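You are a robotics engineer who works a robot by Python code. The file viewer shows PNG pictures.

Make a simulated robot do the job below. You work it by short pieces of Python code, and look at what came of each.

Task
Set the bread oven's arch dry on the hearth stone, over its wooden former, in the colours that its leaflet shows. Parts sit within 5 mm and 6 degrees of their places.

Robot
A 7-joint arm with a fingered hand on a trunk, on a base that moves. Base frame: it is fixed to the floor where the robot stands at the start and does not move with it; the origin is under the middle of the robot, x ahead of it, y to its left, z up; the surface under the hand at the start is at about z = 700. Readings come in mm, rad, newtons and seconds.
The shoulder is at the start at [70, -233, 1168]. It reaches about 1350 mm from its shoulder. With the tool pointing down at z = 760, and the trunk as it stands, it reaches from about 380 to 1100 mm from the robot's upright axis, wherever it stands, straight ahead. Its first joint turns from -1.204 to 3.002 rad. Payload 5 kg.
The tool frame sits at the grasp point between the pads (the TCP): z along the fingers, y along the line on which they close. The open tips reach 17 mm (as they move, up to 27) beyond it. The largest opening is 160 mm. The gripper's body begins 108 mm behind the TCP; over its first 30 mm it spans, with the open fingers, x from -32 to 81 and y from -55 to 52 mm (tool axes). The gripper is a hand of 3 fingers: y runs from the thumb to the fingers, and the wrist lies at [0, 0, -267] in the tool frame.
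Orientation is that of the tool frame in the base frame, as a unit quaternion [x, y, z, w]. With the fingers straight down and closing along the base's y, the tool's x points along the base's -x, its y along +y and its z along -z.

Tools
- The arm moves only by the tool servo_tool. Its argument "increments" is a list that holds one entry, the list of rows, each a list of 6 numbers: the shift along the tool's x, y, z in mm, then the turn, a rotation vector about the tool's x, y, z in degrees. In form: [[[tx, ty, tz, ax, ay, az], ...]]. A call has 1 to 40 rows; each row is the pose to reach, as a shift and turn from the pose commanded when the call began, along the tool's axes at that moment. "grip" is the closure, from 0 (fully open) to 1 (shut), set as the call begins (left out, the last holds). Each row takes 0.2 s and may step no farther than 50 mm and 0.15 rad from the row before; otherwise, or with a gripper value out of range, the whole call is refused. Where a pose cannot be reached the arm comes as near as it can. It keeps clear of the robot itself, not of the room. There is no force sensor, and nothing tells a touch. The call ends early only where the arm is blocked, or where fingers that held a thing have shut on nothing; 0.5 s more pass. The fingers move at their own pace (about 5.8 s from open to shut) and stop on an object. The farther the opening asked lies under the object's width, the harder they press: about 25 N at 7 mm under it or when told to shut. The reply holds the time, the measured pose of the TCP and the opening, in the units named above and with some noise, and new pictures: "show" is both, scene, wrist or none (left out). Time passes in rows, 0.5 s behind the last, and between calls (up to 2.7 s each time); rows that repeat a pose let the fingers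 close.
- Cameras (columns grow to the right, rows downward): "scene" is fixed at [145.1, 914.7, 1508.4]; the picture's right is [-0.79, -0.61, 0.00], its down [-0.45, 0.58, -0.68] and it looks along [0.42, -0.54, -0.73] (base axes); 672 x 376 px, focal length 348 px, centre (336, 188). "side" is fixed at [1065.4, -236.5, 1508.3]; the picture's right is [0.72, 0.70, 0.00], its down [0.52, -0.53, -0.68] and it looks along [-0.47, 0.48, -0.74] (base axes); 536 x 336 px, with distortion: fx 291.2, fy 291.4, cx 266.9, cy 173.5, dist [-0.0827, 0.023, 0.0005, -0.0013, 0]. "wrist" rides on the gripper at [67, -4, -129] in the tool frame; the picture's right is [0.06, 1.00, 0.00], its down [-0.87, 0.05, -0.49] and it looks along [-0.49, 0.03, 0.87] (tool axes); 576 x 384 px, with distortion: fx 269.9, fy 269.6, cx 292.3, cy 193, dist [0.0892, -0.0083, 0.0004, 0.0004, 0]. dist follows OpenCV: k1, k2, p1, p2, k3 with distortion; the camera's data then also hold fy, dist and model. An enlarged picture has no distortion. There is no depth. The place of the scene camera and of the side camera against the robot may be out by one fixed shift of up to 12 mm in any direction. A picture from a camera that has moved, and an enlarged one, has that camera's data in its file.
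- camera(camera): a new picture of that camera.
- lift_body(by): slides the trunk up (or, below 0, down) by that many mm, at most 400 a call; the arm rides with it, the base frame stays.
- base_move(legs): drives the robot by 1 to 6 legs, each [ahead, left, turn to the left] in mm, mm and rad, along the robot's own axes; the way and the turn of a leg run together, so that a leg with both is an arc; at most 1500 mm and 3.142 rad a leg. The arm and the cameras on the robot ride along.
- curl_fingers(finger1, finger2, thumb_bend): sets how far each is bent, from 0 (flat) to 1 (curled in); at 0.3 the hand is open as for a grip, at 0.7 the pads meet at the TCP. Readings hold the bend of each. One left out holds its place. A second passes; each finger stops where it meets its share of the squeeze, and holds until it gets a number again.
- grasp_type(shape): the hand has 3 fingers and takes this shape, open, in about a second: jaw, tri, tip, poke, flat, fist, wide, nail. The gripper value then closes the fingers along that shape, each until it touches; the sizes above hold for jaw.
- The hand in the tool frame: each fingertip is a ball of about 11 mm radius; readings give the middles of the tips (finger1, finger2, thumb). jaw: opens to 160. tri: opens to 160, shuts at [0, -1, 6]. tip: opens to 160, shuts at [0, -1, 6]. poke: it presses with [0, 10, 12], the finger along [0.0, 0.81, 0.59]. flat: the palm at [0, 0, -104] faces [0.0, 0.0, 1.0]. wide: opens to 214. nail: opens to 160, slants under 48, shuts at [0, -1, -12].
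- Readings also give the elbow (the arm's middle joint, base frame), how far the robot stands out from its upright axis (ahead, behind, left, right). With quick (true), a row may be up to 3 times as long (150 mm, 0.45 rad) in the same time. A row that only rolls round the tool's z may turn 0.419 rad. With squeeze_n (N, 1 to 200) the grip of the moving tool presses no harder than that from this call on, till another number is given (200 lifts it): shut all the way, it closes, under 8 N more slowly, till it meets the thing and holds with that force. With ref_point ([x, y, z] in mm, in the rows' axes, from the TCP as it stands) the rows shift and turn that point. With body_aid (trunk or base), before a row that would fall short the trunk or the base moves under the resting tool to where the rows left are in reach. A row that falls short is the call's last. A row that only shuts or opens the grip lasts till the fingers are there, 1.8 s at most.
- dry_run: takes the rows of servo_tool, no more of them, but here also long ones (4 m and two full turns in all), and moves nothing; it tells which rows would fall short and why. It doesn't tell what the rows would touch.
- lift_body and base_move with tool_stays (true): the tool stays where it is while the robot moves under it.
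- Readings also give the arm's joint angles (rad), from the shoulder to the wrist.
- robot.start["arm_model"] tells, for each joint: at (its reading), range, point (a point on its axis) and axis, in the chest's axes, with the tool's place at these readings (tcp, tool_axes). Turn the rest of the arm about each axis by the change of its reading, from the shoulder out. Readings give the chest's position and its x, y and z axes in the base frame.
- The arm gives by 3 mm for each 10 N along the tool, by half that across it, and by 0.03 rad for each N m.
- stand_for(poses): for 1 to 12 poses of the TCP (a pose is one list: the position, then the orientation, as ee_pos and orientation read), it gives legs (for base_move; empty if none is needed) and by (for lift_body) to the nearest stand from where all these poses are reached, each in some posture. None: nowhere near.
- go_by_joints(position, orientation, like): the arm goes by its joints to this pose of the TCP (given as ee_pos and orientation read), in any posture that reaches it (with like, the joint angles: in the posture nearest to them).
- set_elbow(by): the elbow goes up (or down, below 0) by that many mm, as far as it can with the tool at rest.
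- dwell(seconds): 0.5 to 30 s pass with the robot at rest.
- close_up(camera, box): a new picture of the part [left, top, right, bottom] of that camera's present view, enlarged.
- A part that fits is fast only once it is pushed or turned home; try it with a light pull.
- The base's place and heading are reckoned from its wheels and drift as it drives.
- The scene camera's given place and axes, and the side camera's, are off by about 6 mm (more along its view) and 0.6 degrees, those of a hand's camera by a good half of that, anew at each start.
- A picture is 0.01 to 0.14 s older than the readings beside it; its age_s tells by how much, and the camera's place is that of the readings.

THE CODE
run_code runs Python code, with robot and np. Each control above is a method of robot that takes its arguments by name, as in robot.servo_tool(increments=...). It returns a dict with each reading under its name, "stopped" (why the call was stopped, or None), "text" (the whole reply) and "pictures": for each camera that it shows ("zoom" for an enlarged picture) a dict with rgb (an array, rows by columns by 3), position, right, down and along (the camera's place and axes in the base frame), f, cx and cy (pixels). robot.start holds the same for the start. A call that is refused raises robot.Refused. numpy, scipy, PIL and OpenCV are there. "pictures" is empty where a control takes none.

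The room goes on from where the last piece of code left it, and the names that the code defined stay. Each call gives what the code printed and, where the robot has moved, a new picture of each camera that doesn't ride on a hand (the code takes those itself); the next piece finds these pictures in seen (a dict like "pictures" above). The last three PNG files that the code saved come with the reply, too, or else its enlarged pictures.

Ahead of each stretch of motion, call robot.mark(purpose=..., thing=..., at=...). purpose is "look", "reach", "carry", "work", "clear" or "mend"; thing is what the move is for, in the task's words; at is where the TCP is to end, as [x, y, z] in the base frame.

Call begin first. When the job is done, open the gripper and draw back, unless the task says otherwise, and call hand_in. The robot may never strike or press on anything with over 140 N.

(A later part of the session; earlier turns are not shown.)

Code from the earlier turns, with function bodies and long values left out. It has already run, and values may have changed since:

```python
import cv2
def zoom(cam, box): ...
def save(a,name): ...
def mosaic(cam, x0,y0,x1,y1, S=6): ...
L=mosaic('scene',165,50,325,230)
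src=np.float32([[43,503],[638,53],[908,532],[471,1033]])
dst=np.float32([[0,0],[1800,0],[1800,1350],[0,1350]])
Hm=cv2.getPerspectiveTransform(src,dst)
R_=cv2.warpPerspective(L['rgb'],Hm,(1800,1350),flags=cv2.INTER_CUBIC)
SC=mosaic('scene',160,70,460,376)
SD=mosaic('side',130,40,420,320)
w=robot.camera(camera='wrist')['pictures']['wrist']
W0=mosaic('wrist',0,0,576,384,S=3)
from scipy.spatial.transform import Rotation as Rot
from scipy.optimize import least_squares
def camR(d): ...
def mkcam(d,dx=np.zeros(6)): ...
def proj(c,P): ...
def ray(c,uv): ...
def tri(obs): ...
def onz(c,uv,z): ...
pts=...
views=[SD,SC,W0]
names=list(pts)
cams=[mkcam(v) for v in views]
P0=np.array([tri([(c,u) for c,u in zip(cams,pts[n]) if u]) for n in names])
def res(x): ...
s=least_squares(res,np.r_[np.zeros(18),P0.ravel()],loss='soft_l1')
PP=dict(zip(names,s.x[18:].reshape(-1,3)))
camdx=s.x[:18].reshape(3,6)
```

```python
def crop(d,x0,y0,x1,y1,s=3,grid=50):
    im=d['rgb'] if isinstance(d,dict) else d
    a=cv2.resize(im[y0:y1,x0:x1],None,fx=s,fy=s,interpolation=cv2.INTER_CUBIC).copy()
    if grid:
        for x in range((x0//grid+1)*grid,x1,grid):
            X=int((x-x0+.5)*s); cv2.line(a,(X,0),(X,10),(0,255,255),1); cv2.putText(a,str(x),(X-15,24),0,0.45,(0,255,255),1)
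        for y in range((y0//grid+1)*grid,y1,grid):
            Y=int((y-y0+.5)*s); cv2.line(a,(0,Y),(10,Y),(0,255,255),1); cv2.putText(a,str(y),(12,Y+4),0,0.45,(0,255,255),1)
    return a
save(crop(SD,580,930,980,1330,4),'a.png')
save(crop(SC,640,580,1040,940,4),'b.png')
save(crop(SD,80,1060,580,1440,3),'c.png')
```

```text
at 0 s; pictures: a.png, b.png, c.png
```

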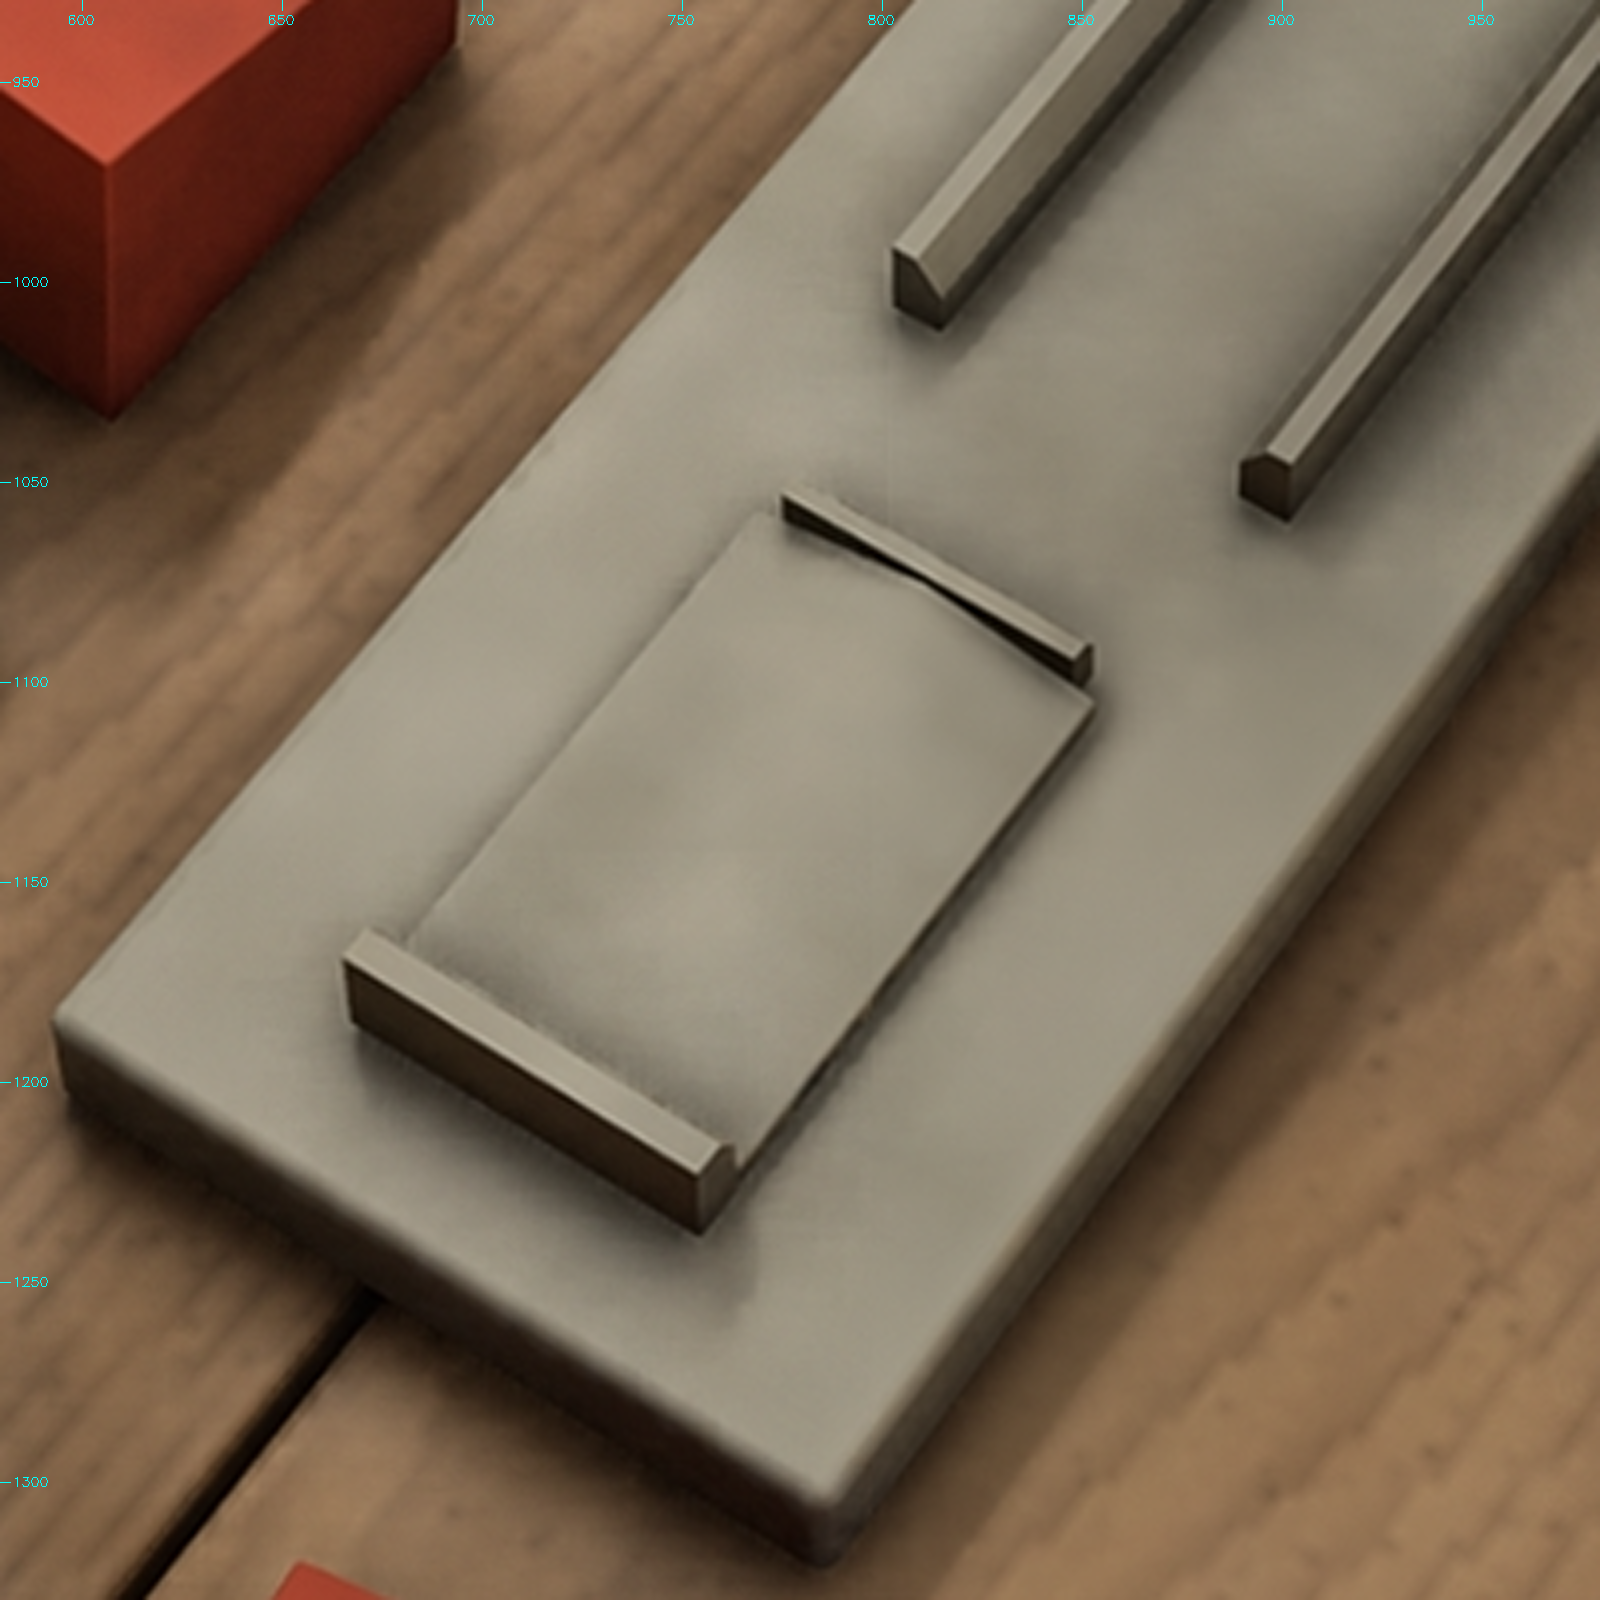

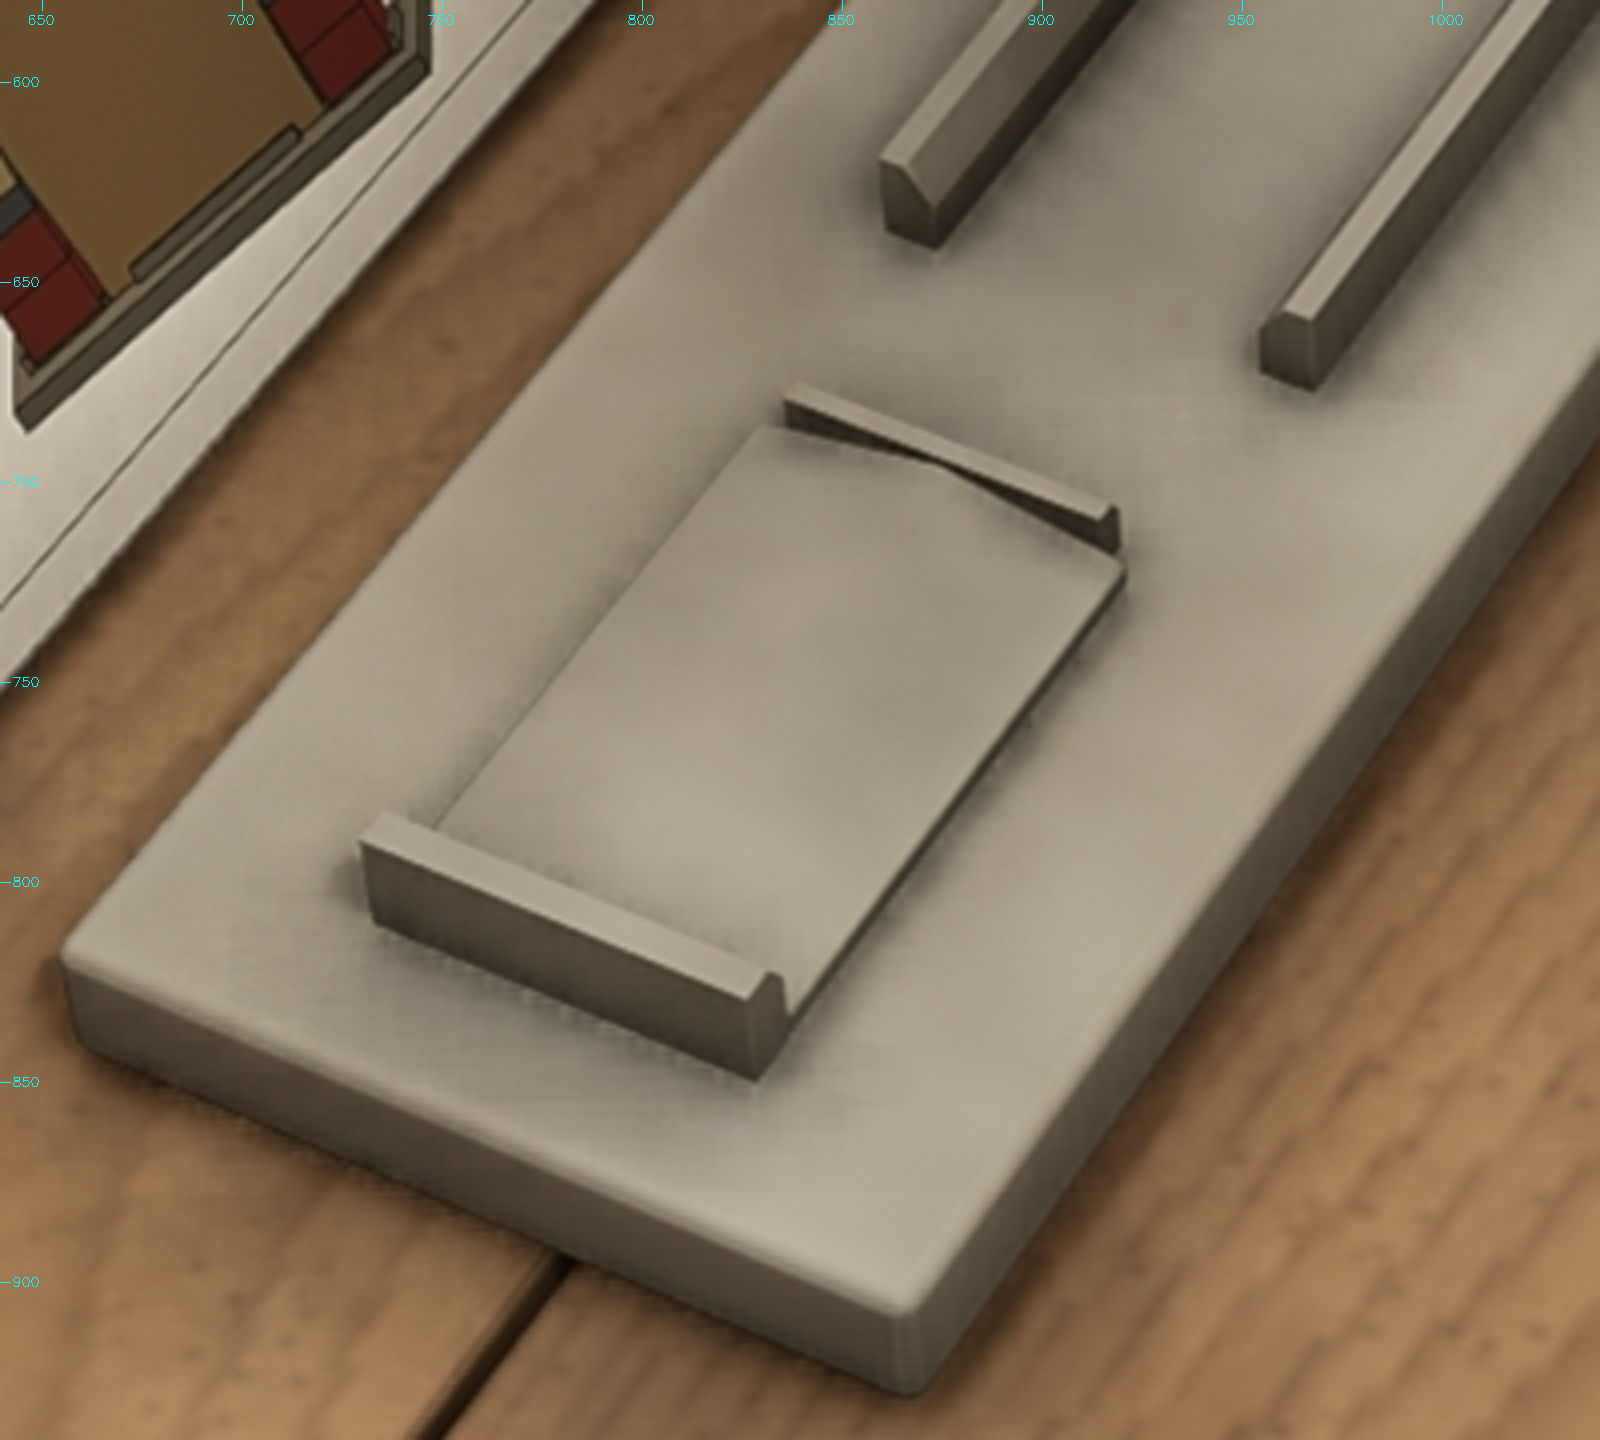

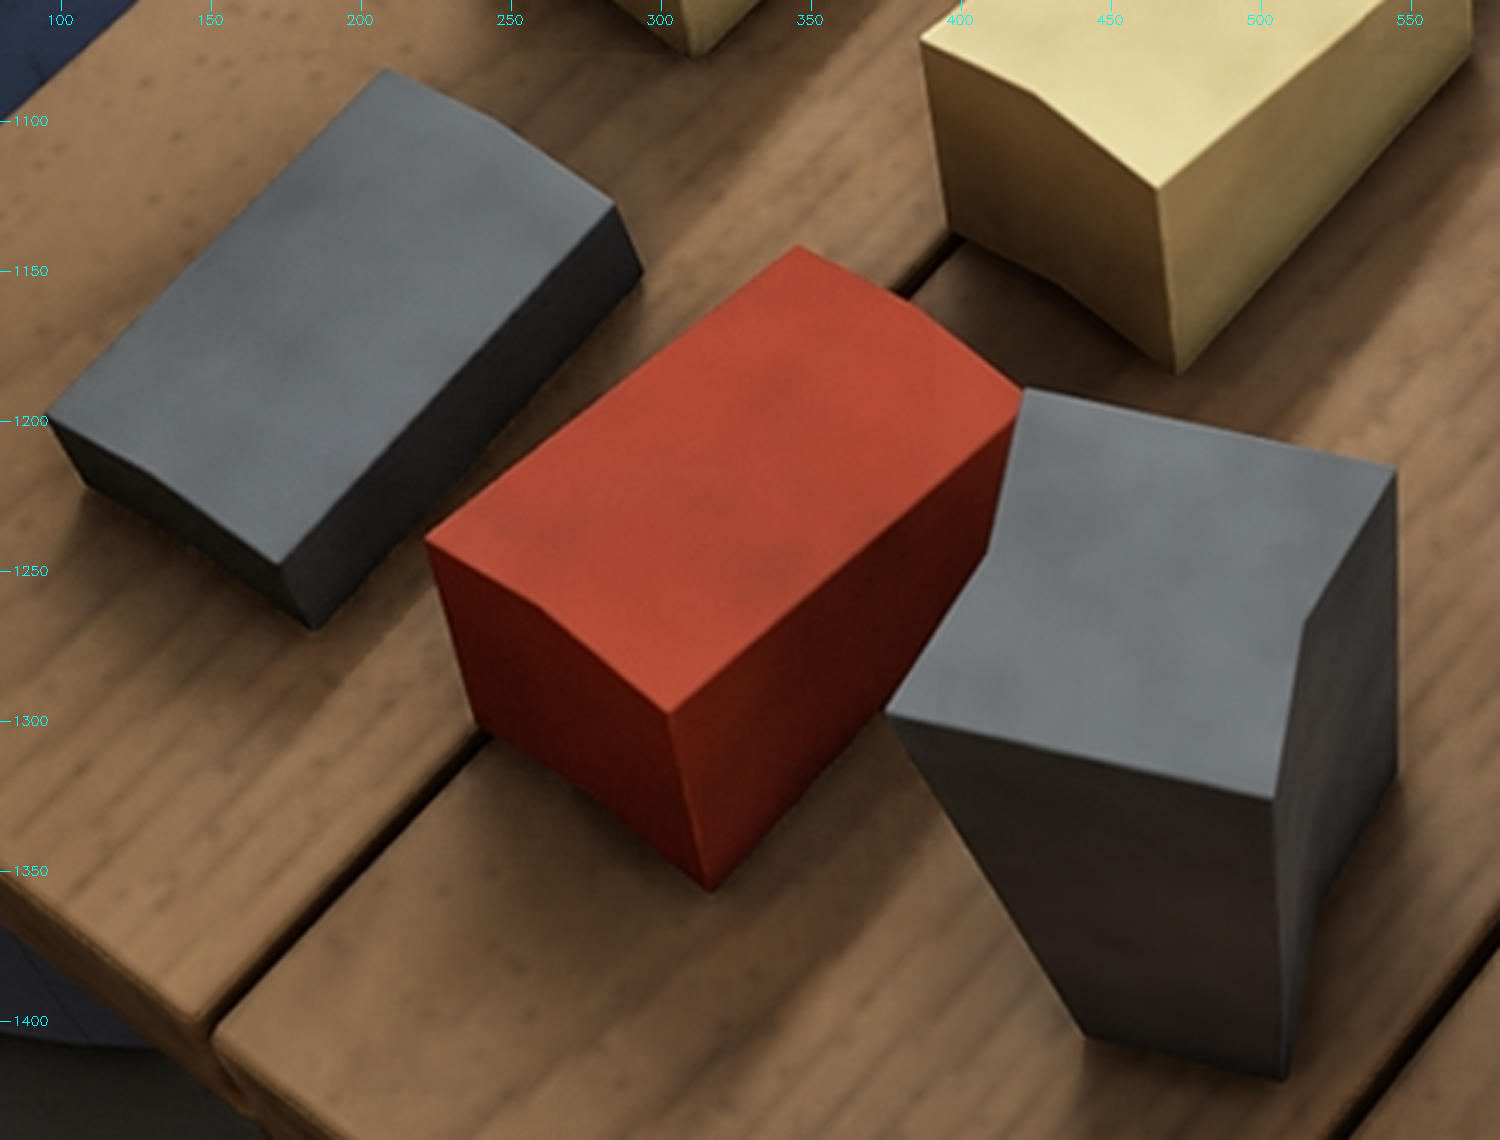

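```python
save(crop(SD,980,30,1420,500,3),'a.png')
save(crop(SC,150,1050,1000,1810,2),'b.png')
save(crop(R_,560,920,1060,1320,3,0),'c.png')
cams=[mkcam(v,camdx[i]) for i,v in enumerate(views)]
cD,cC,cW=cams
for n,uv in dict(f1=(1321,477),f2=(1008,366)).items(): print(n,onz(cD,uv,700))
for n,uv in dict(f3=(895,1787),f4=(303,1450),f5=(955,1672)).items(): print(n,onz(cC,uv,700))
for n,uv in dict(k1=(441.5,1405),k2=(508,1420),k3=(546,1318)).items(): print(n,onz(cD,uv,700))
for z in (790,795,800):
  print([onz(cD,uv,z) for uv in [(375,1296),(504,1326),(545,1216),(421,1189)]])
```

```text
f1 [590.66 787.19 700.  ]
f2 [328.76 733.23 700.  ]
f3 [317.66 777.9  700.  ]
f4 [580.18 827.58 700.  ]
f5 [325.63 735.11 700.  ]
k1 [ 695.88 -115.01  700.  ]
k2 [724.06 -97.54 700.  ]
k3 [697.15 -52.21 700.  ]
[array([ 676.53, -119.1 ,  790.  ]), array([727.99, -88.2 , 790.  ]), array([699.49, -41.69, 790.  ]), array([648.11, -72.8 , 790.  ])]
[array([ 679.23, -119.93,  795.  ]), array([730.34, -89.25, 795.  ]), array([702.04, -43.06, 795.  ]), array([651.01, -73.96, 795.  ])]
[array([ 681.94, -120.77,  800.  ]), array([732.69, -90.3 , 800.  ]), array([704.59, -44.44, 800.  ]), array([653.92, -75.12, 800.  ])]
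at 0 s; pictures: a.png, b.png, c.png
```

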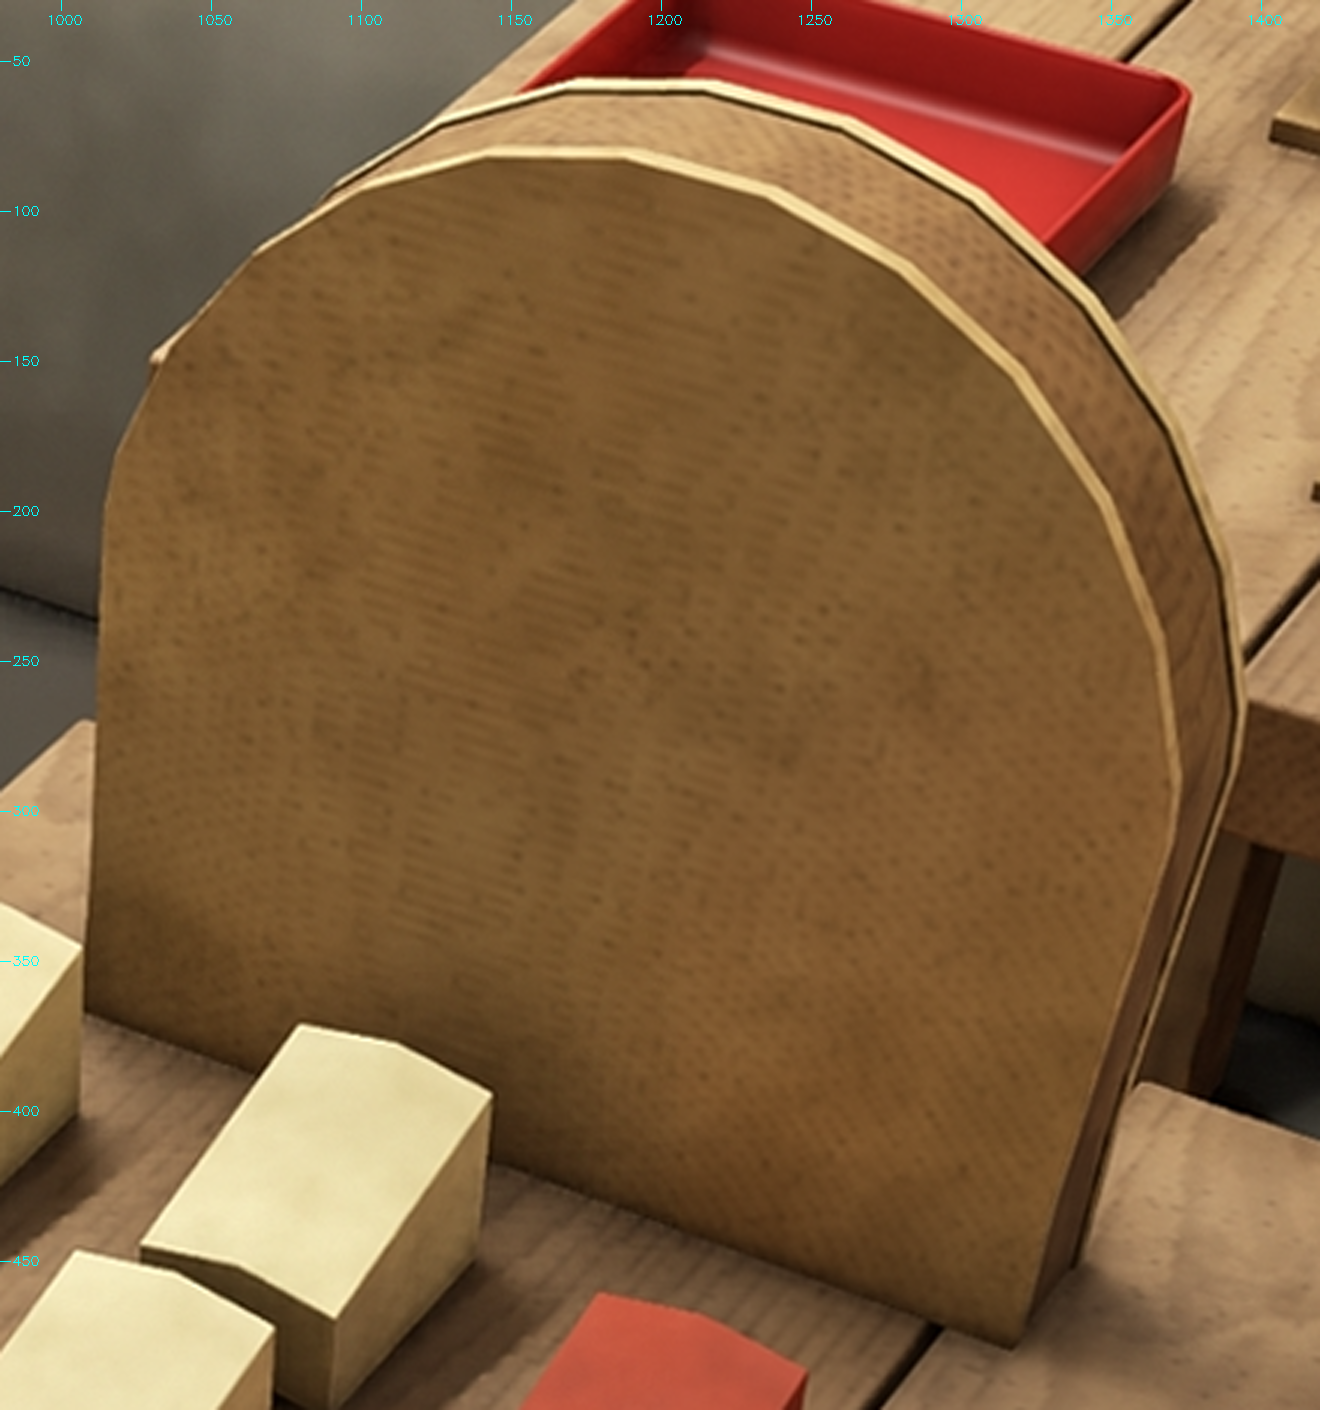

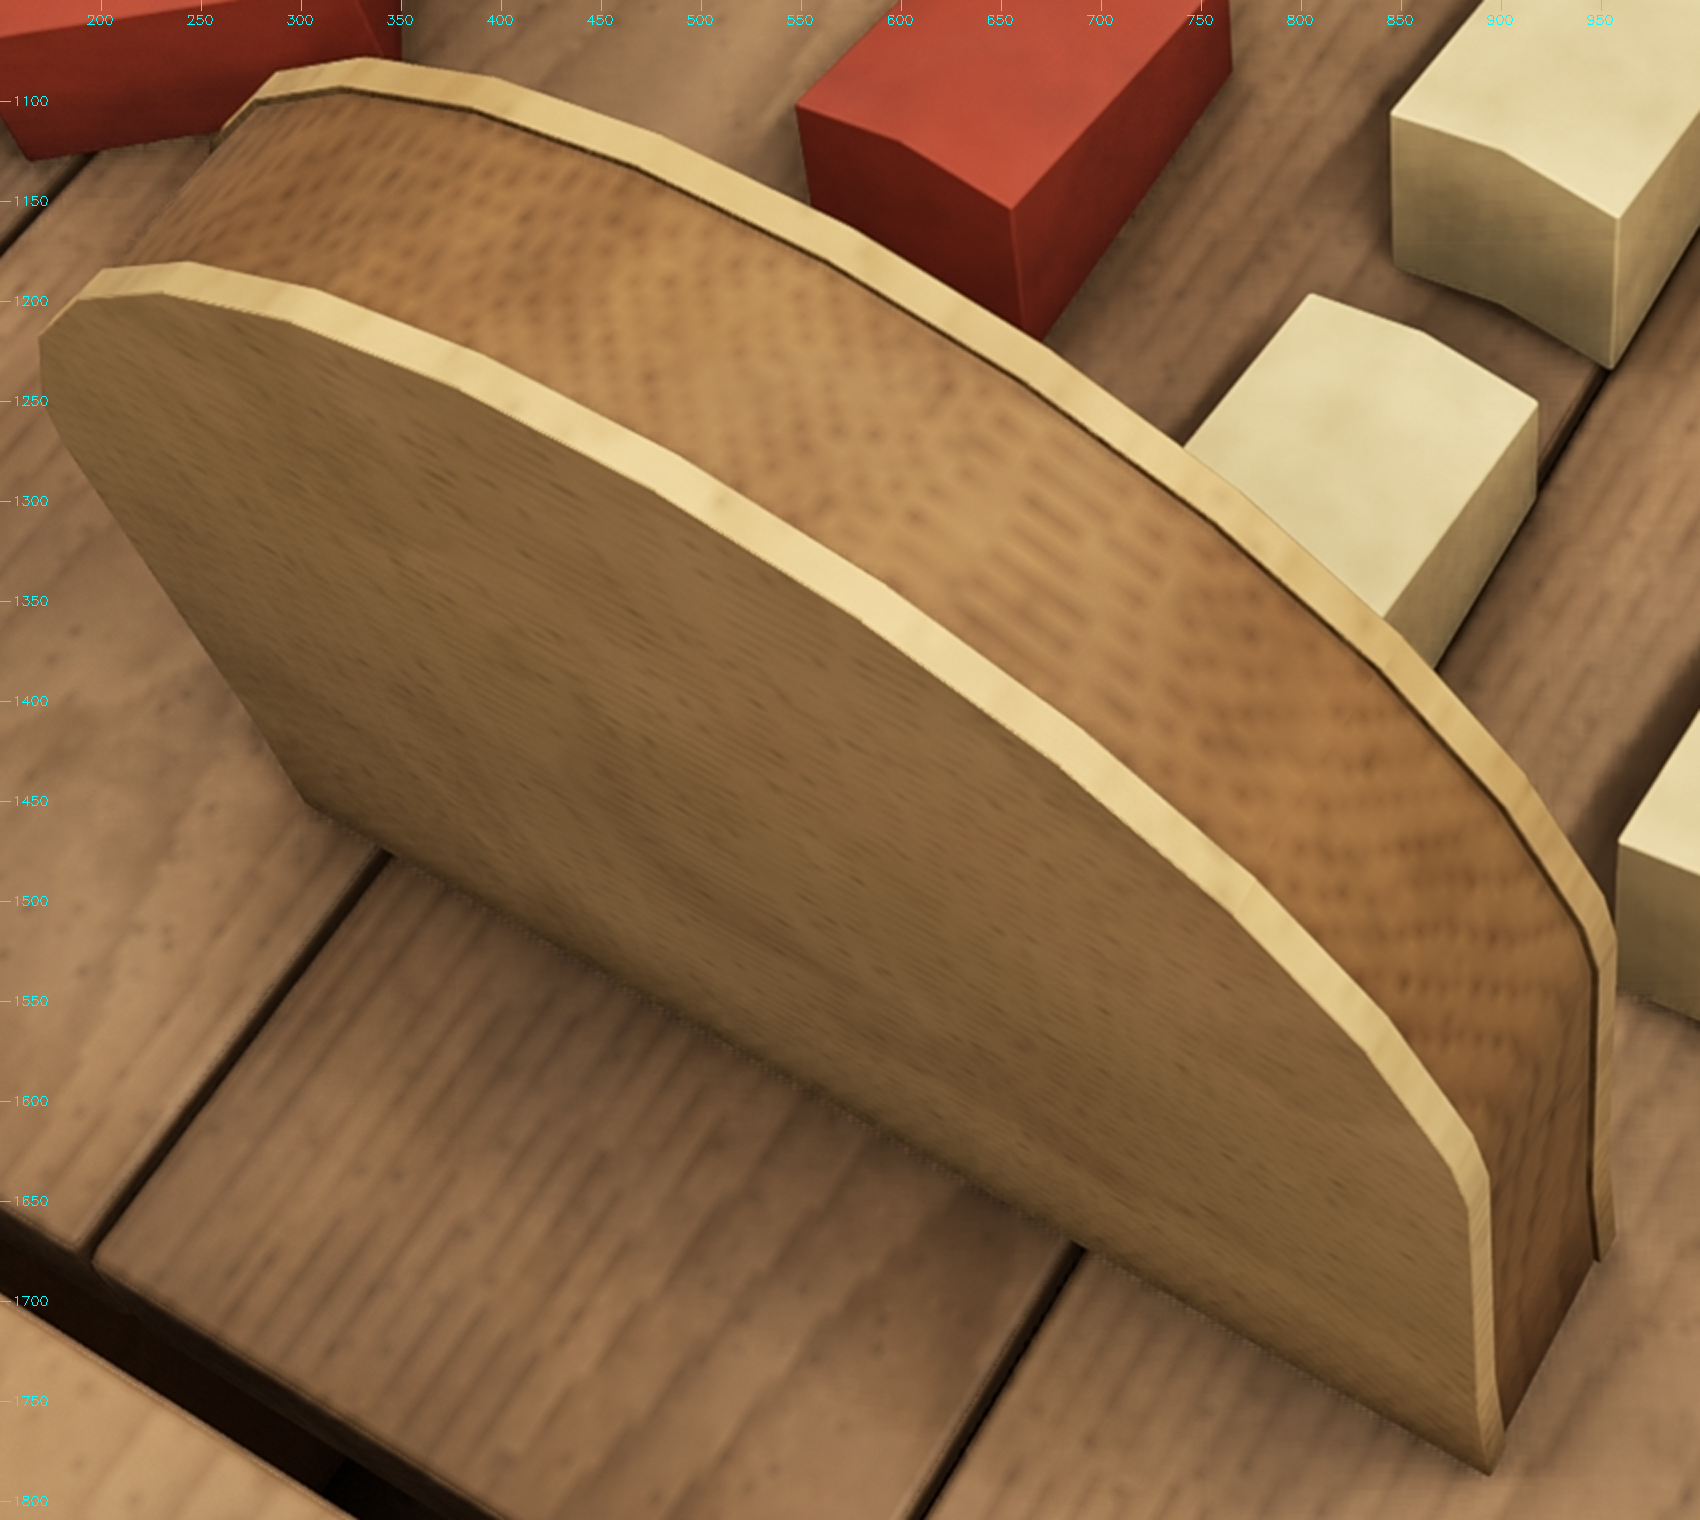

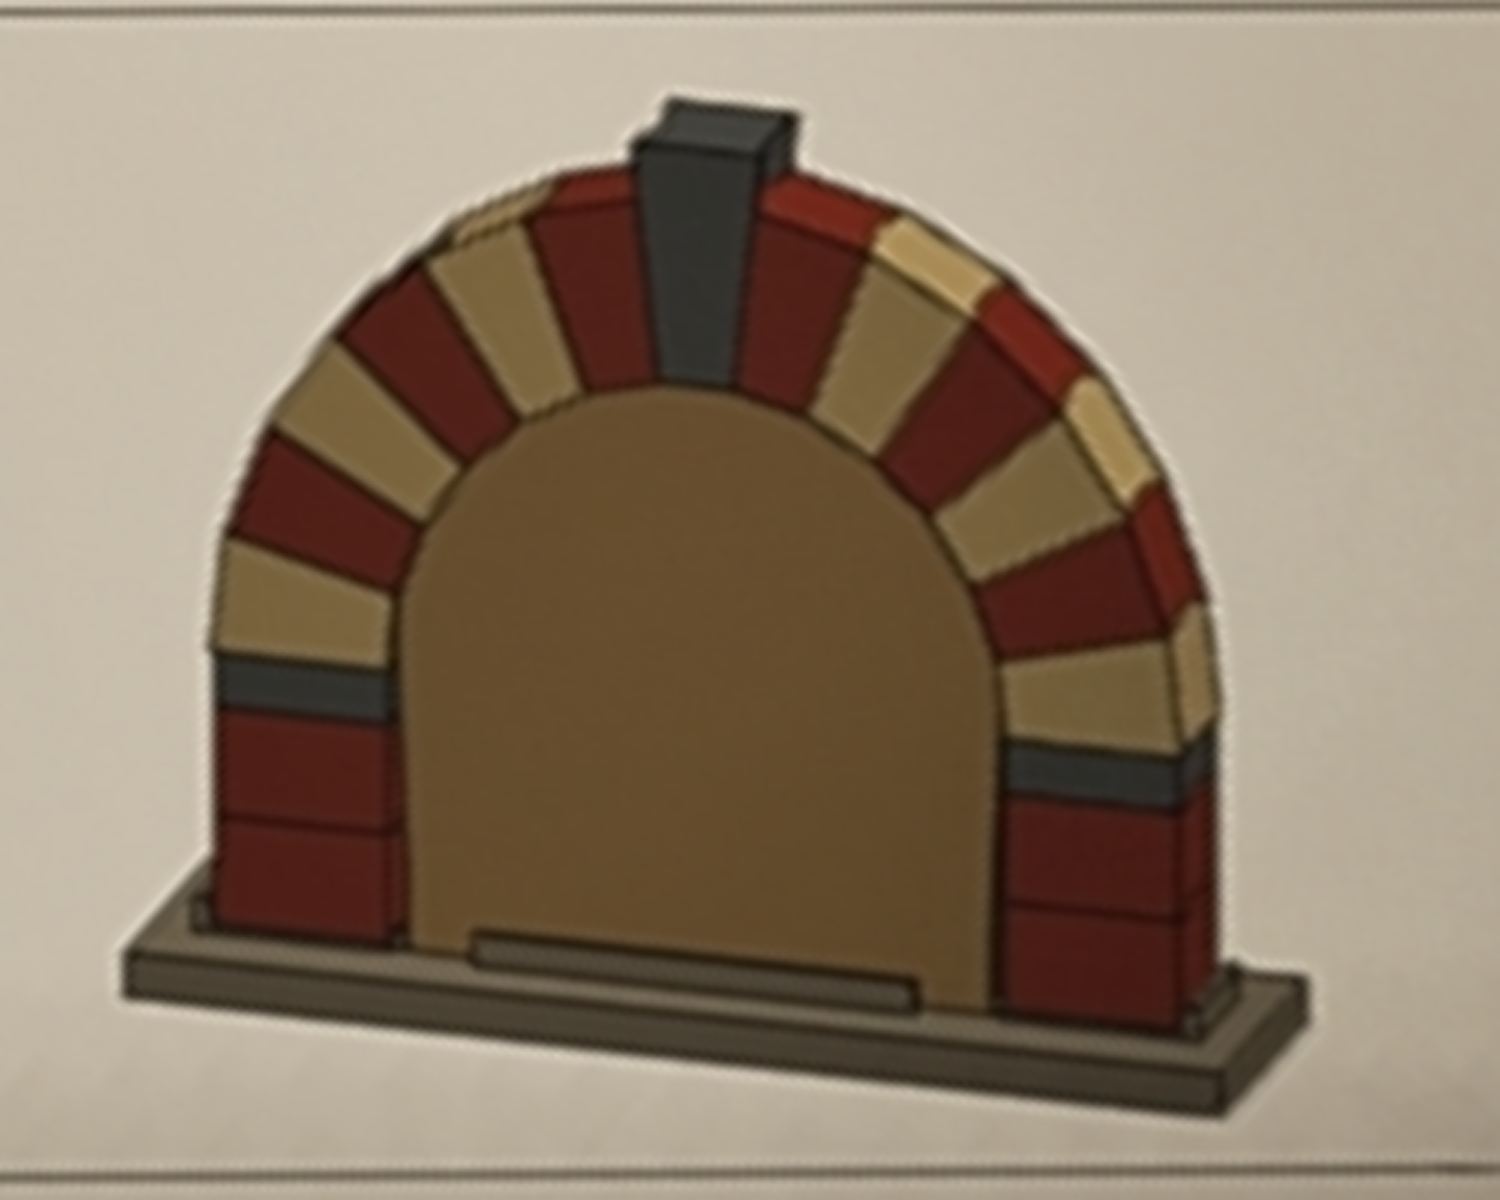

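```python
G=dict(W=54.,L=80.,h=4.,Hp=45.,Hi=20.,t0=32.,al=180/13,Lk=100.,zt=700.,Lp=80.,
       Fr=133.5,Fs=112.,Ft=44.,Fp=5.,Fw=133.5,
       HL=253.,HW=59.,HH=17.,rl=87.,ri=23.,ro=31.,rh=14.,rt=27.,rv=7.,li=135.,lo=139.,lw=25.,lh=7.,so=226.,si=221.,sw=27.,sh=14.,ph=2.)
def prism(poly,off,W):
    # poly: 4 pts (x,z): in-bottom,out-bottom,out-top,in-top ; off: ridge offsets at y=0
    V=[];E=[];T=[]
    for y,k in ((-W/2,0),(0,1),(W/2,0)):
        for p,o in zip(poly,off): V.append([p[0]+k*o[0],y,p[1]+k*o[1]])
    for i in range(4):
        j=(i+1)%4
        E+=[(i,j),(8+i,8+j),(i,4+i),(4+i,8+i)]
        T+=[(i,j,4+j),(i,4+j,4+i),(4+i,4+j,8+j),(4+i,8+j,8+i)]
    T+=[(0,1,2),(0,2,3),(8,9,10),(8,10,11)]
    return np.array(V,float),E,T
def extr(poly,a,b,axis):
    n=len(poly);V=[]
    for t in (a,b):
        for p in poly: V.append([p[0],t,p[1]] if axis=='y' else [t,p[0],p[1]])
    E=[];T=[]
    for i in range(n):
        j=(i+1)%n;E+=[(i,j),(n+i,n+j),(i,n+i)];T+=[(i,j,n+j),(i,n+j,n+i)]
    for i in range(1,n-1):T+=[(0,i,i+1),(n,n+i,n+i+1)]
    return np.array(V,float),E,T
def merge(ms):
    V=[];E=[];T=[];k=0
    for v,e,t in ms:
        V.append(v);E+=[(a+k,b+k) for a,b in e];T+=[(a+k,b+k,c+k) for a,b,c in t];k+=len(v)
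    return np.vstack(V),E,T
def model(kind,g):
    L,h,W=g['L'],g['h'],g['W'];a=np.radians(g['al']);r=g['t0']/(2*np.sin(a/2))
    if kind in('P','I'):
        H=g['Hp'] if kind=='P' else g['Hi'];L=g['Lp']
        return prism([(-L/2,0),(L/2,0),(L/2,H),(-L/2,H)],[(0,h)]*4,W)
    if kind=='V':
        c=-L/2-r;o=(-h*np.tan(a/2),h)
        return prism([(-L/2,0),(L/2,0),(c+(r+L)*np.cos(a),(r+L)*np.sin(a)),(c+r*np.cos(a),r*np.sin(a))],[o]*4,W)
    if kind=='K':
        t=g['t0']/2;Lk=g['Lk'];t1=t+Lk*np.sin(a/2);H=Lk*np.cos(a/2)
        return prism([(-t,0),(t,0),(t1,H),(-t1,H)],[(h,0),(-h,0),(-h,0),(h,0)],W)
    if kind=='F':
        poly=[(-g['Fw'],0),(g['Fw'],0)]+[(g['Fr']*np.cos(i*np.pi/13),g['Fs']+g['Fr']*np.sin(i*np.pi/13)) for i in range(14)]
        V,E,T=extr(poly,-g['Ft']/2,g['Ft']/2,'y');n=len(poly)
        E=[e for e in E if abs(e[0]-e[1])!=n]
        return V,E,T
    if kind=='H':
        H=g['HH'];ms=[extr([(-g['HL'],0),(g['HL'],0),(g['HL'],H),(-g['HL'],H)],-g['HW'],g['HW'],'y')]
        ms[0]=(ms[0][0],[],ms[0][2])
        for s in (1,-1):
            ms.append(extr([(s*g['ri'],H),(s*g['ro'],H),(s*g['ro'],H+g['rh']),(s*g['rt'],H+g['rh']),(s*g['ri'],H+g['rv'])],-g['rl'],g['rl'],'x'))
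            ms.append(extr([(s*g['li'],H),(s*g['lo'],H),(s*g['lo'],H+g['lh']),(s*g['li'],H+g['lh'])],-g['lw'],g['lw'],'y'))
            ms.append(extr([(s*g['si'],H),(s*g['so'],H),(s*g['so'],H+g['sh']),(s*g['si'],H+g['sh'])],-g['sw'],g['sw'],'y'))
            v,e,t=extr([(0,H+g['ph']+h),(-W/2,H+g['ph']),(-W/2,H),(W/2,H),(W/2,H+g['ph'])],s*g['lo'],s*g['si'],'x')
            ms.append((v,[x for x in e if x!=(0,5)],t))
        return merge(ms)
def pose3(x,y,yaw,z):
    T=np.eye(4);T[:3,:3]=Rot.from_euler('z',yaw,degrees=True).as_matrix();T[:3,3]=[x,y,z];return T
def xf(T,V): return np.atleast_2d(V)@T[:3,:3].T+T[:3,3]
def visible(c,P,TR,eps=0.8):
    if len(TR)==0: return np.ones(len(P),bool)
    o=c['p'];d=P-o;dist=np.linalg.norm(d,axis=1);d=d/dist[:,None]
    e1=TR[:,1]-TR[:,0];e2=TR[:,2]-TR[:,0];s=o-TR[:,0]
    n=np.cross(e1,e2);det=-(d@n.T);det[np.abs(det)<1e-9]=1e-9
    u=(d@np.cross(e2,s).T)/det;v=(d@np.cross(s,e1).T)/det;t=np.sum(s*n,1)[None]/det
    return ~((u>0)&(v>0)&(u+v<1)&(t>0)&(t<dist[:,None]-eps)).any(1)
def prep(rgb,sig=0.8):
    return cv2.GaussianBlur(np.sqrt(rgb.astype(np.float32)+4)*16,(0,0),sig)
def samples(c,Vw,E,TR,step=8,masks=()):
    uv=proj(c,Vw);I=[];dep=((Vw-c['p'])@c['R'])[:,2]
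    for a,b in E:
        if min(dep[a],dep[b])<20: continue
        l=np.linalg.norm(uv[a]-uv[b]);n=int((l-8)/step)
        if l<12 or l>3000: continue
        for t in np.linspace(5/l,1-5/l,max(n,2)): I.append((a,b,t))
    if not I: return None
    I=np.array(I);a=I[:,0].astype(int);b=I[:,1].astype(int);t=I[:,2]
    P=Vw[a]*(1-t[:,None])+Vw[b]*t[:,None];p=proj(c,P)
    H,W=c['rgb'].shape[:2]
    ok=visible(c,P,TR)&(p[:,0]>12)&(p[:,1]>12)&(p[:,0]<W-12)&(p[:,1]<H-12)
    if 'mask' in c:
        pi=np.clip(p.astype(int),0,[W-1,H-1]);ok&=c['mask'][pi[:,1],pi[:,0]]==0
    d=uv[b]-uv[a];d/=np.linalg.norm(d,axis=1)[:,None]
    if ok.sum()==0: return None
    return a[ok],b[ok],t[ok],p[ok],d[ok]
def measure(img,p,d,rng=8,thr=2.5):
    n=np.c_[-d[:,1],d[:,0]];s=np.arange(-rng-1,rng+1.01,0.5);prof=0
    for k in(-3,-1.5,0,1.5,3):
        q=(p+k*d)[:,None,:]+s[None,:,None]*n[:,None,:]
        prof=prof+cv2.remap(img,q[...,0].astype(np.float32),q[...,1].astype(np.float32),cv2.INTER_LINEAR)/5
    g=np.linalg.norm(prof[:,2:]-prof[:,:-2],axis=2);ss=s[1:-1]
    pk=np.zeros_like(g);pk[:,1:-1]=g[:,1:-1]*((g[:,1:-1]>=g[:,2:])&(g[:,1:-1]>=g[:,:-2]))
    i=np.clip(np.argmax(pk*np.exp(-0.5*(ss/(0.7*rng))**2),1),1,len(ss)-2);k=np.arange(len(p))
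    y0,y1,y2=g[k,i-1],g[k,i],g[k,i+1];off=ss[i]+0.5*np.clip(0.5*(y0-y2)/(y0-2*y1+y2-1e-9),-1,1)
    return p+off[:,None]*n,n,pk[k,i]>thr
def draw(c,objs,g,img=None,col=(0,255,255),s=1):
    im=(c['rgb'] if img is None else img).copy()
    ms={n:model(k,g) for n,(k,T) in objs.items()};Vs={n:xf(objs[n][1],ms[n][0]) for n in objs}
    TR=np.vstack([Vs[n][np.array(ms[n][2])] for n in objs])
    c2={k:v for k,v in c.items() if k!='mask'}
    for n in objs:
        S=samples(c2,Vs[n],ms[n][1],TR,step=4)
        if S is None: continue
        for p in S[3]: cv2.circle(im,(int(round(p[0]*8)),int(round(p[1]*8))),5,col,-1,cv2.LINE_AA,3)
        u=proj(c,Vs[n].mean(0))[0];cv2.putText(im,n,(int(u[0]),int(u[1])),0,0.7,(0,0,255),2)
    return im
init={}
for n,k,uv,z,yaw in [('C1','V',(950,370),742,101),('C2','V',(1085,419),742,101),('C3','V',(1010,499),742,101),('C4','V',(836,681),742,-79),('C5','V',(318,957),742,-79),('C6','V',(479,1056),742,-79),
 ('R1','V',(872,441),742,-79),('R2','V',(783,529),742,101),('R3','V',(685,617),742,101),('R4','P',(554,764),745,101),('R5','V',(612,915),742,-79),('R6','V',(323,1217),742,-79),
 ('R7','P',(705,1408),745,11),('R8','P',(1013,1452),745,126),('R9','V',(1187,514),742,101),('G1','I',(191,1164),720,101)]:
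    p=onz(cD,uv,z);init[n]=[k,p[0],p[1],yaw]
a,b,c_,d=[onz(cC,u,745) for u in [(141,967),(329,940),(324,1041),(129,1072)]];p=(a+b+c_+d)/4;v=a+d-b-c_
init['R10']=['P',p[0],p[1],np.degrees(np.arctan2(v[1],v[0]))]
a,b,c_,d=[onz(cC,u,720) for u in [(39,907),(149,787),(240,817),(133,944)]];p=(a+b+c_+d)/4;v=a+d-b-c_
init['G2']=['I',p[0],p[1],np.degrees(np.arctan2(v[1],v[0]))]
init['K']=['K',696.5,-83.5,31]
init['F']=['F',454,781.5,11]
init['H']=['H',677.8,265.3,101]
objs={n:(v[0],pose3(*v[1:],G['zt'])) for n,v in init.items()}
save(draw(cD,objs,G),'a.png');save(draw(cC,objs,G),'b.png');save(draw(cW,objs,G),'c.png')
```

```text
at 0 s; pictures: a.png, b.png, c.png
```

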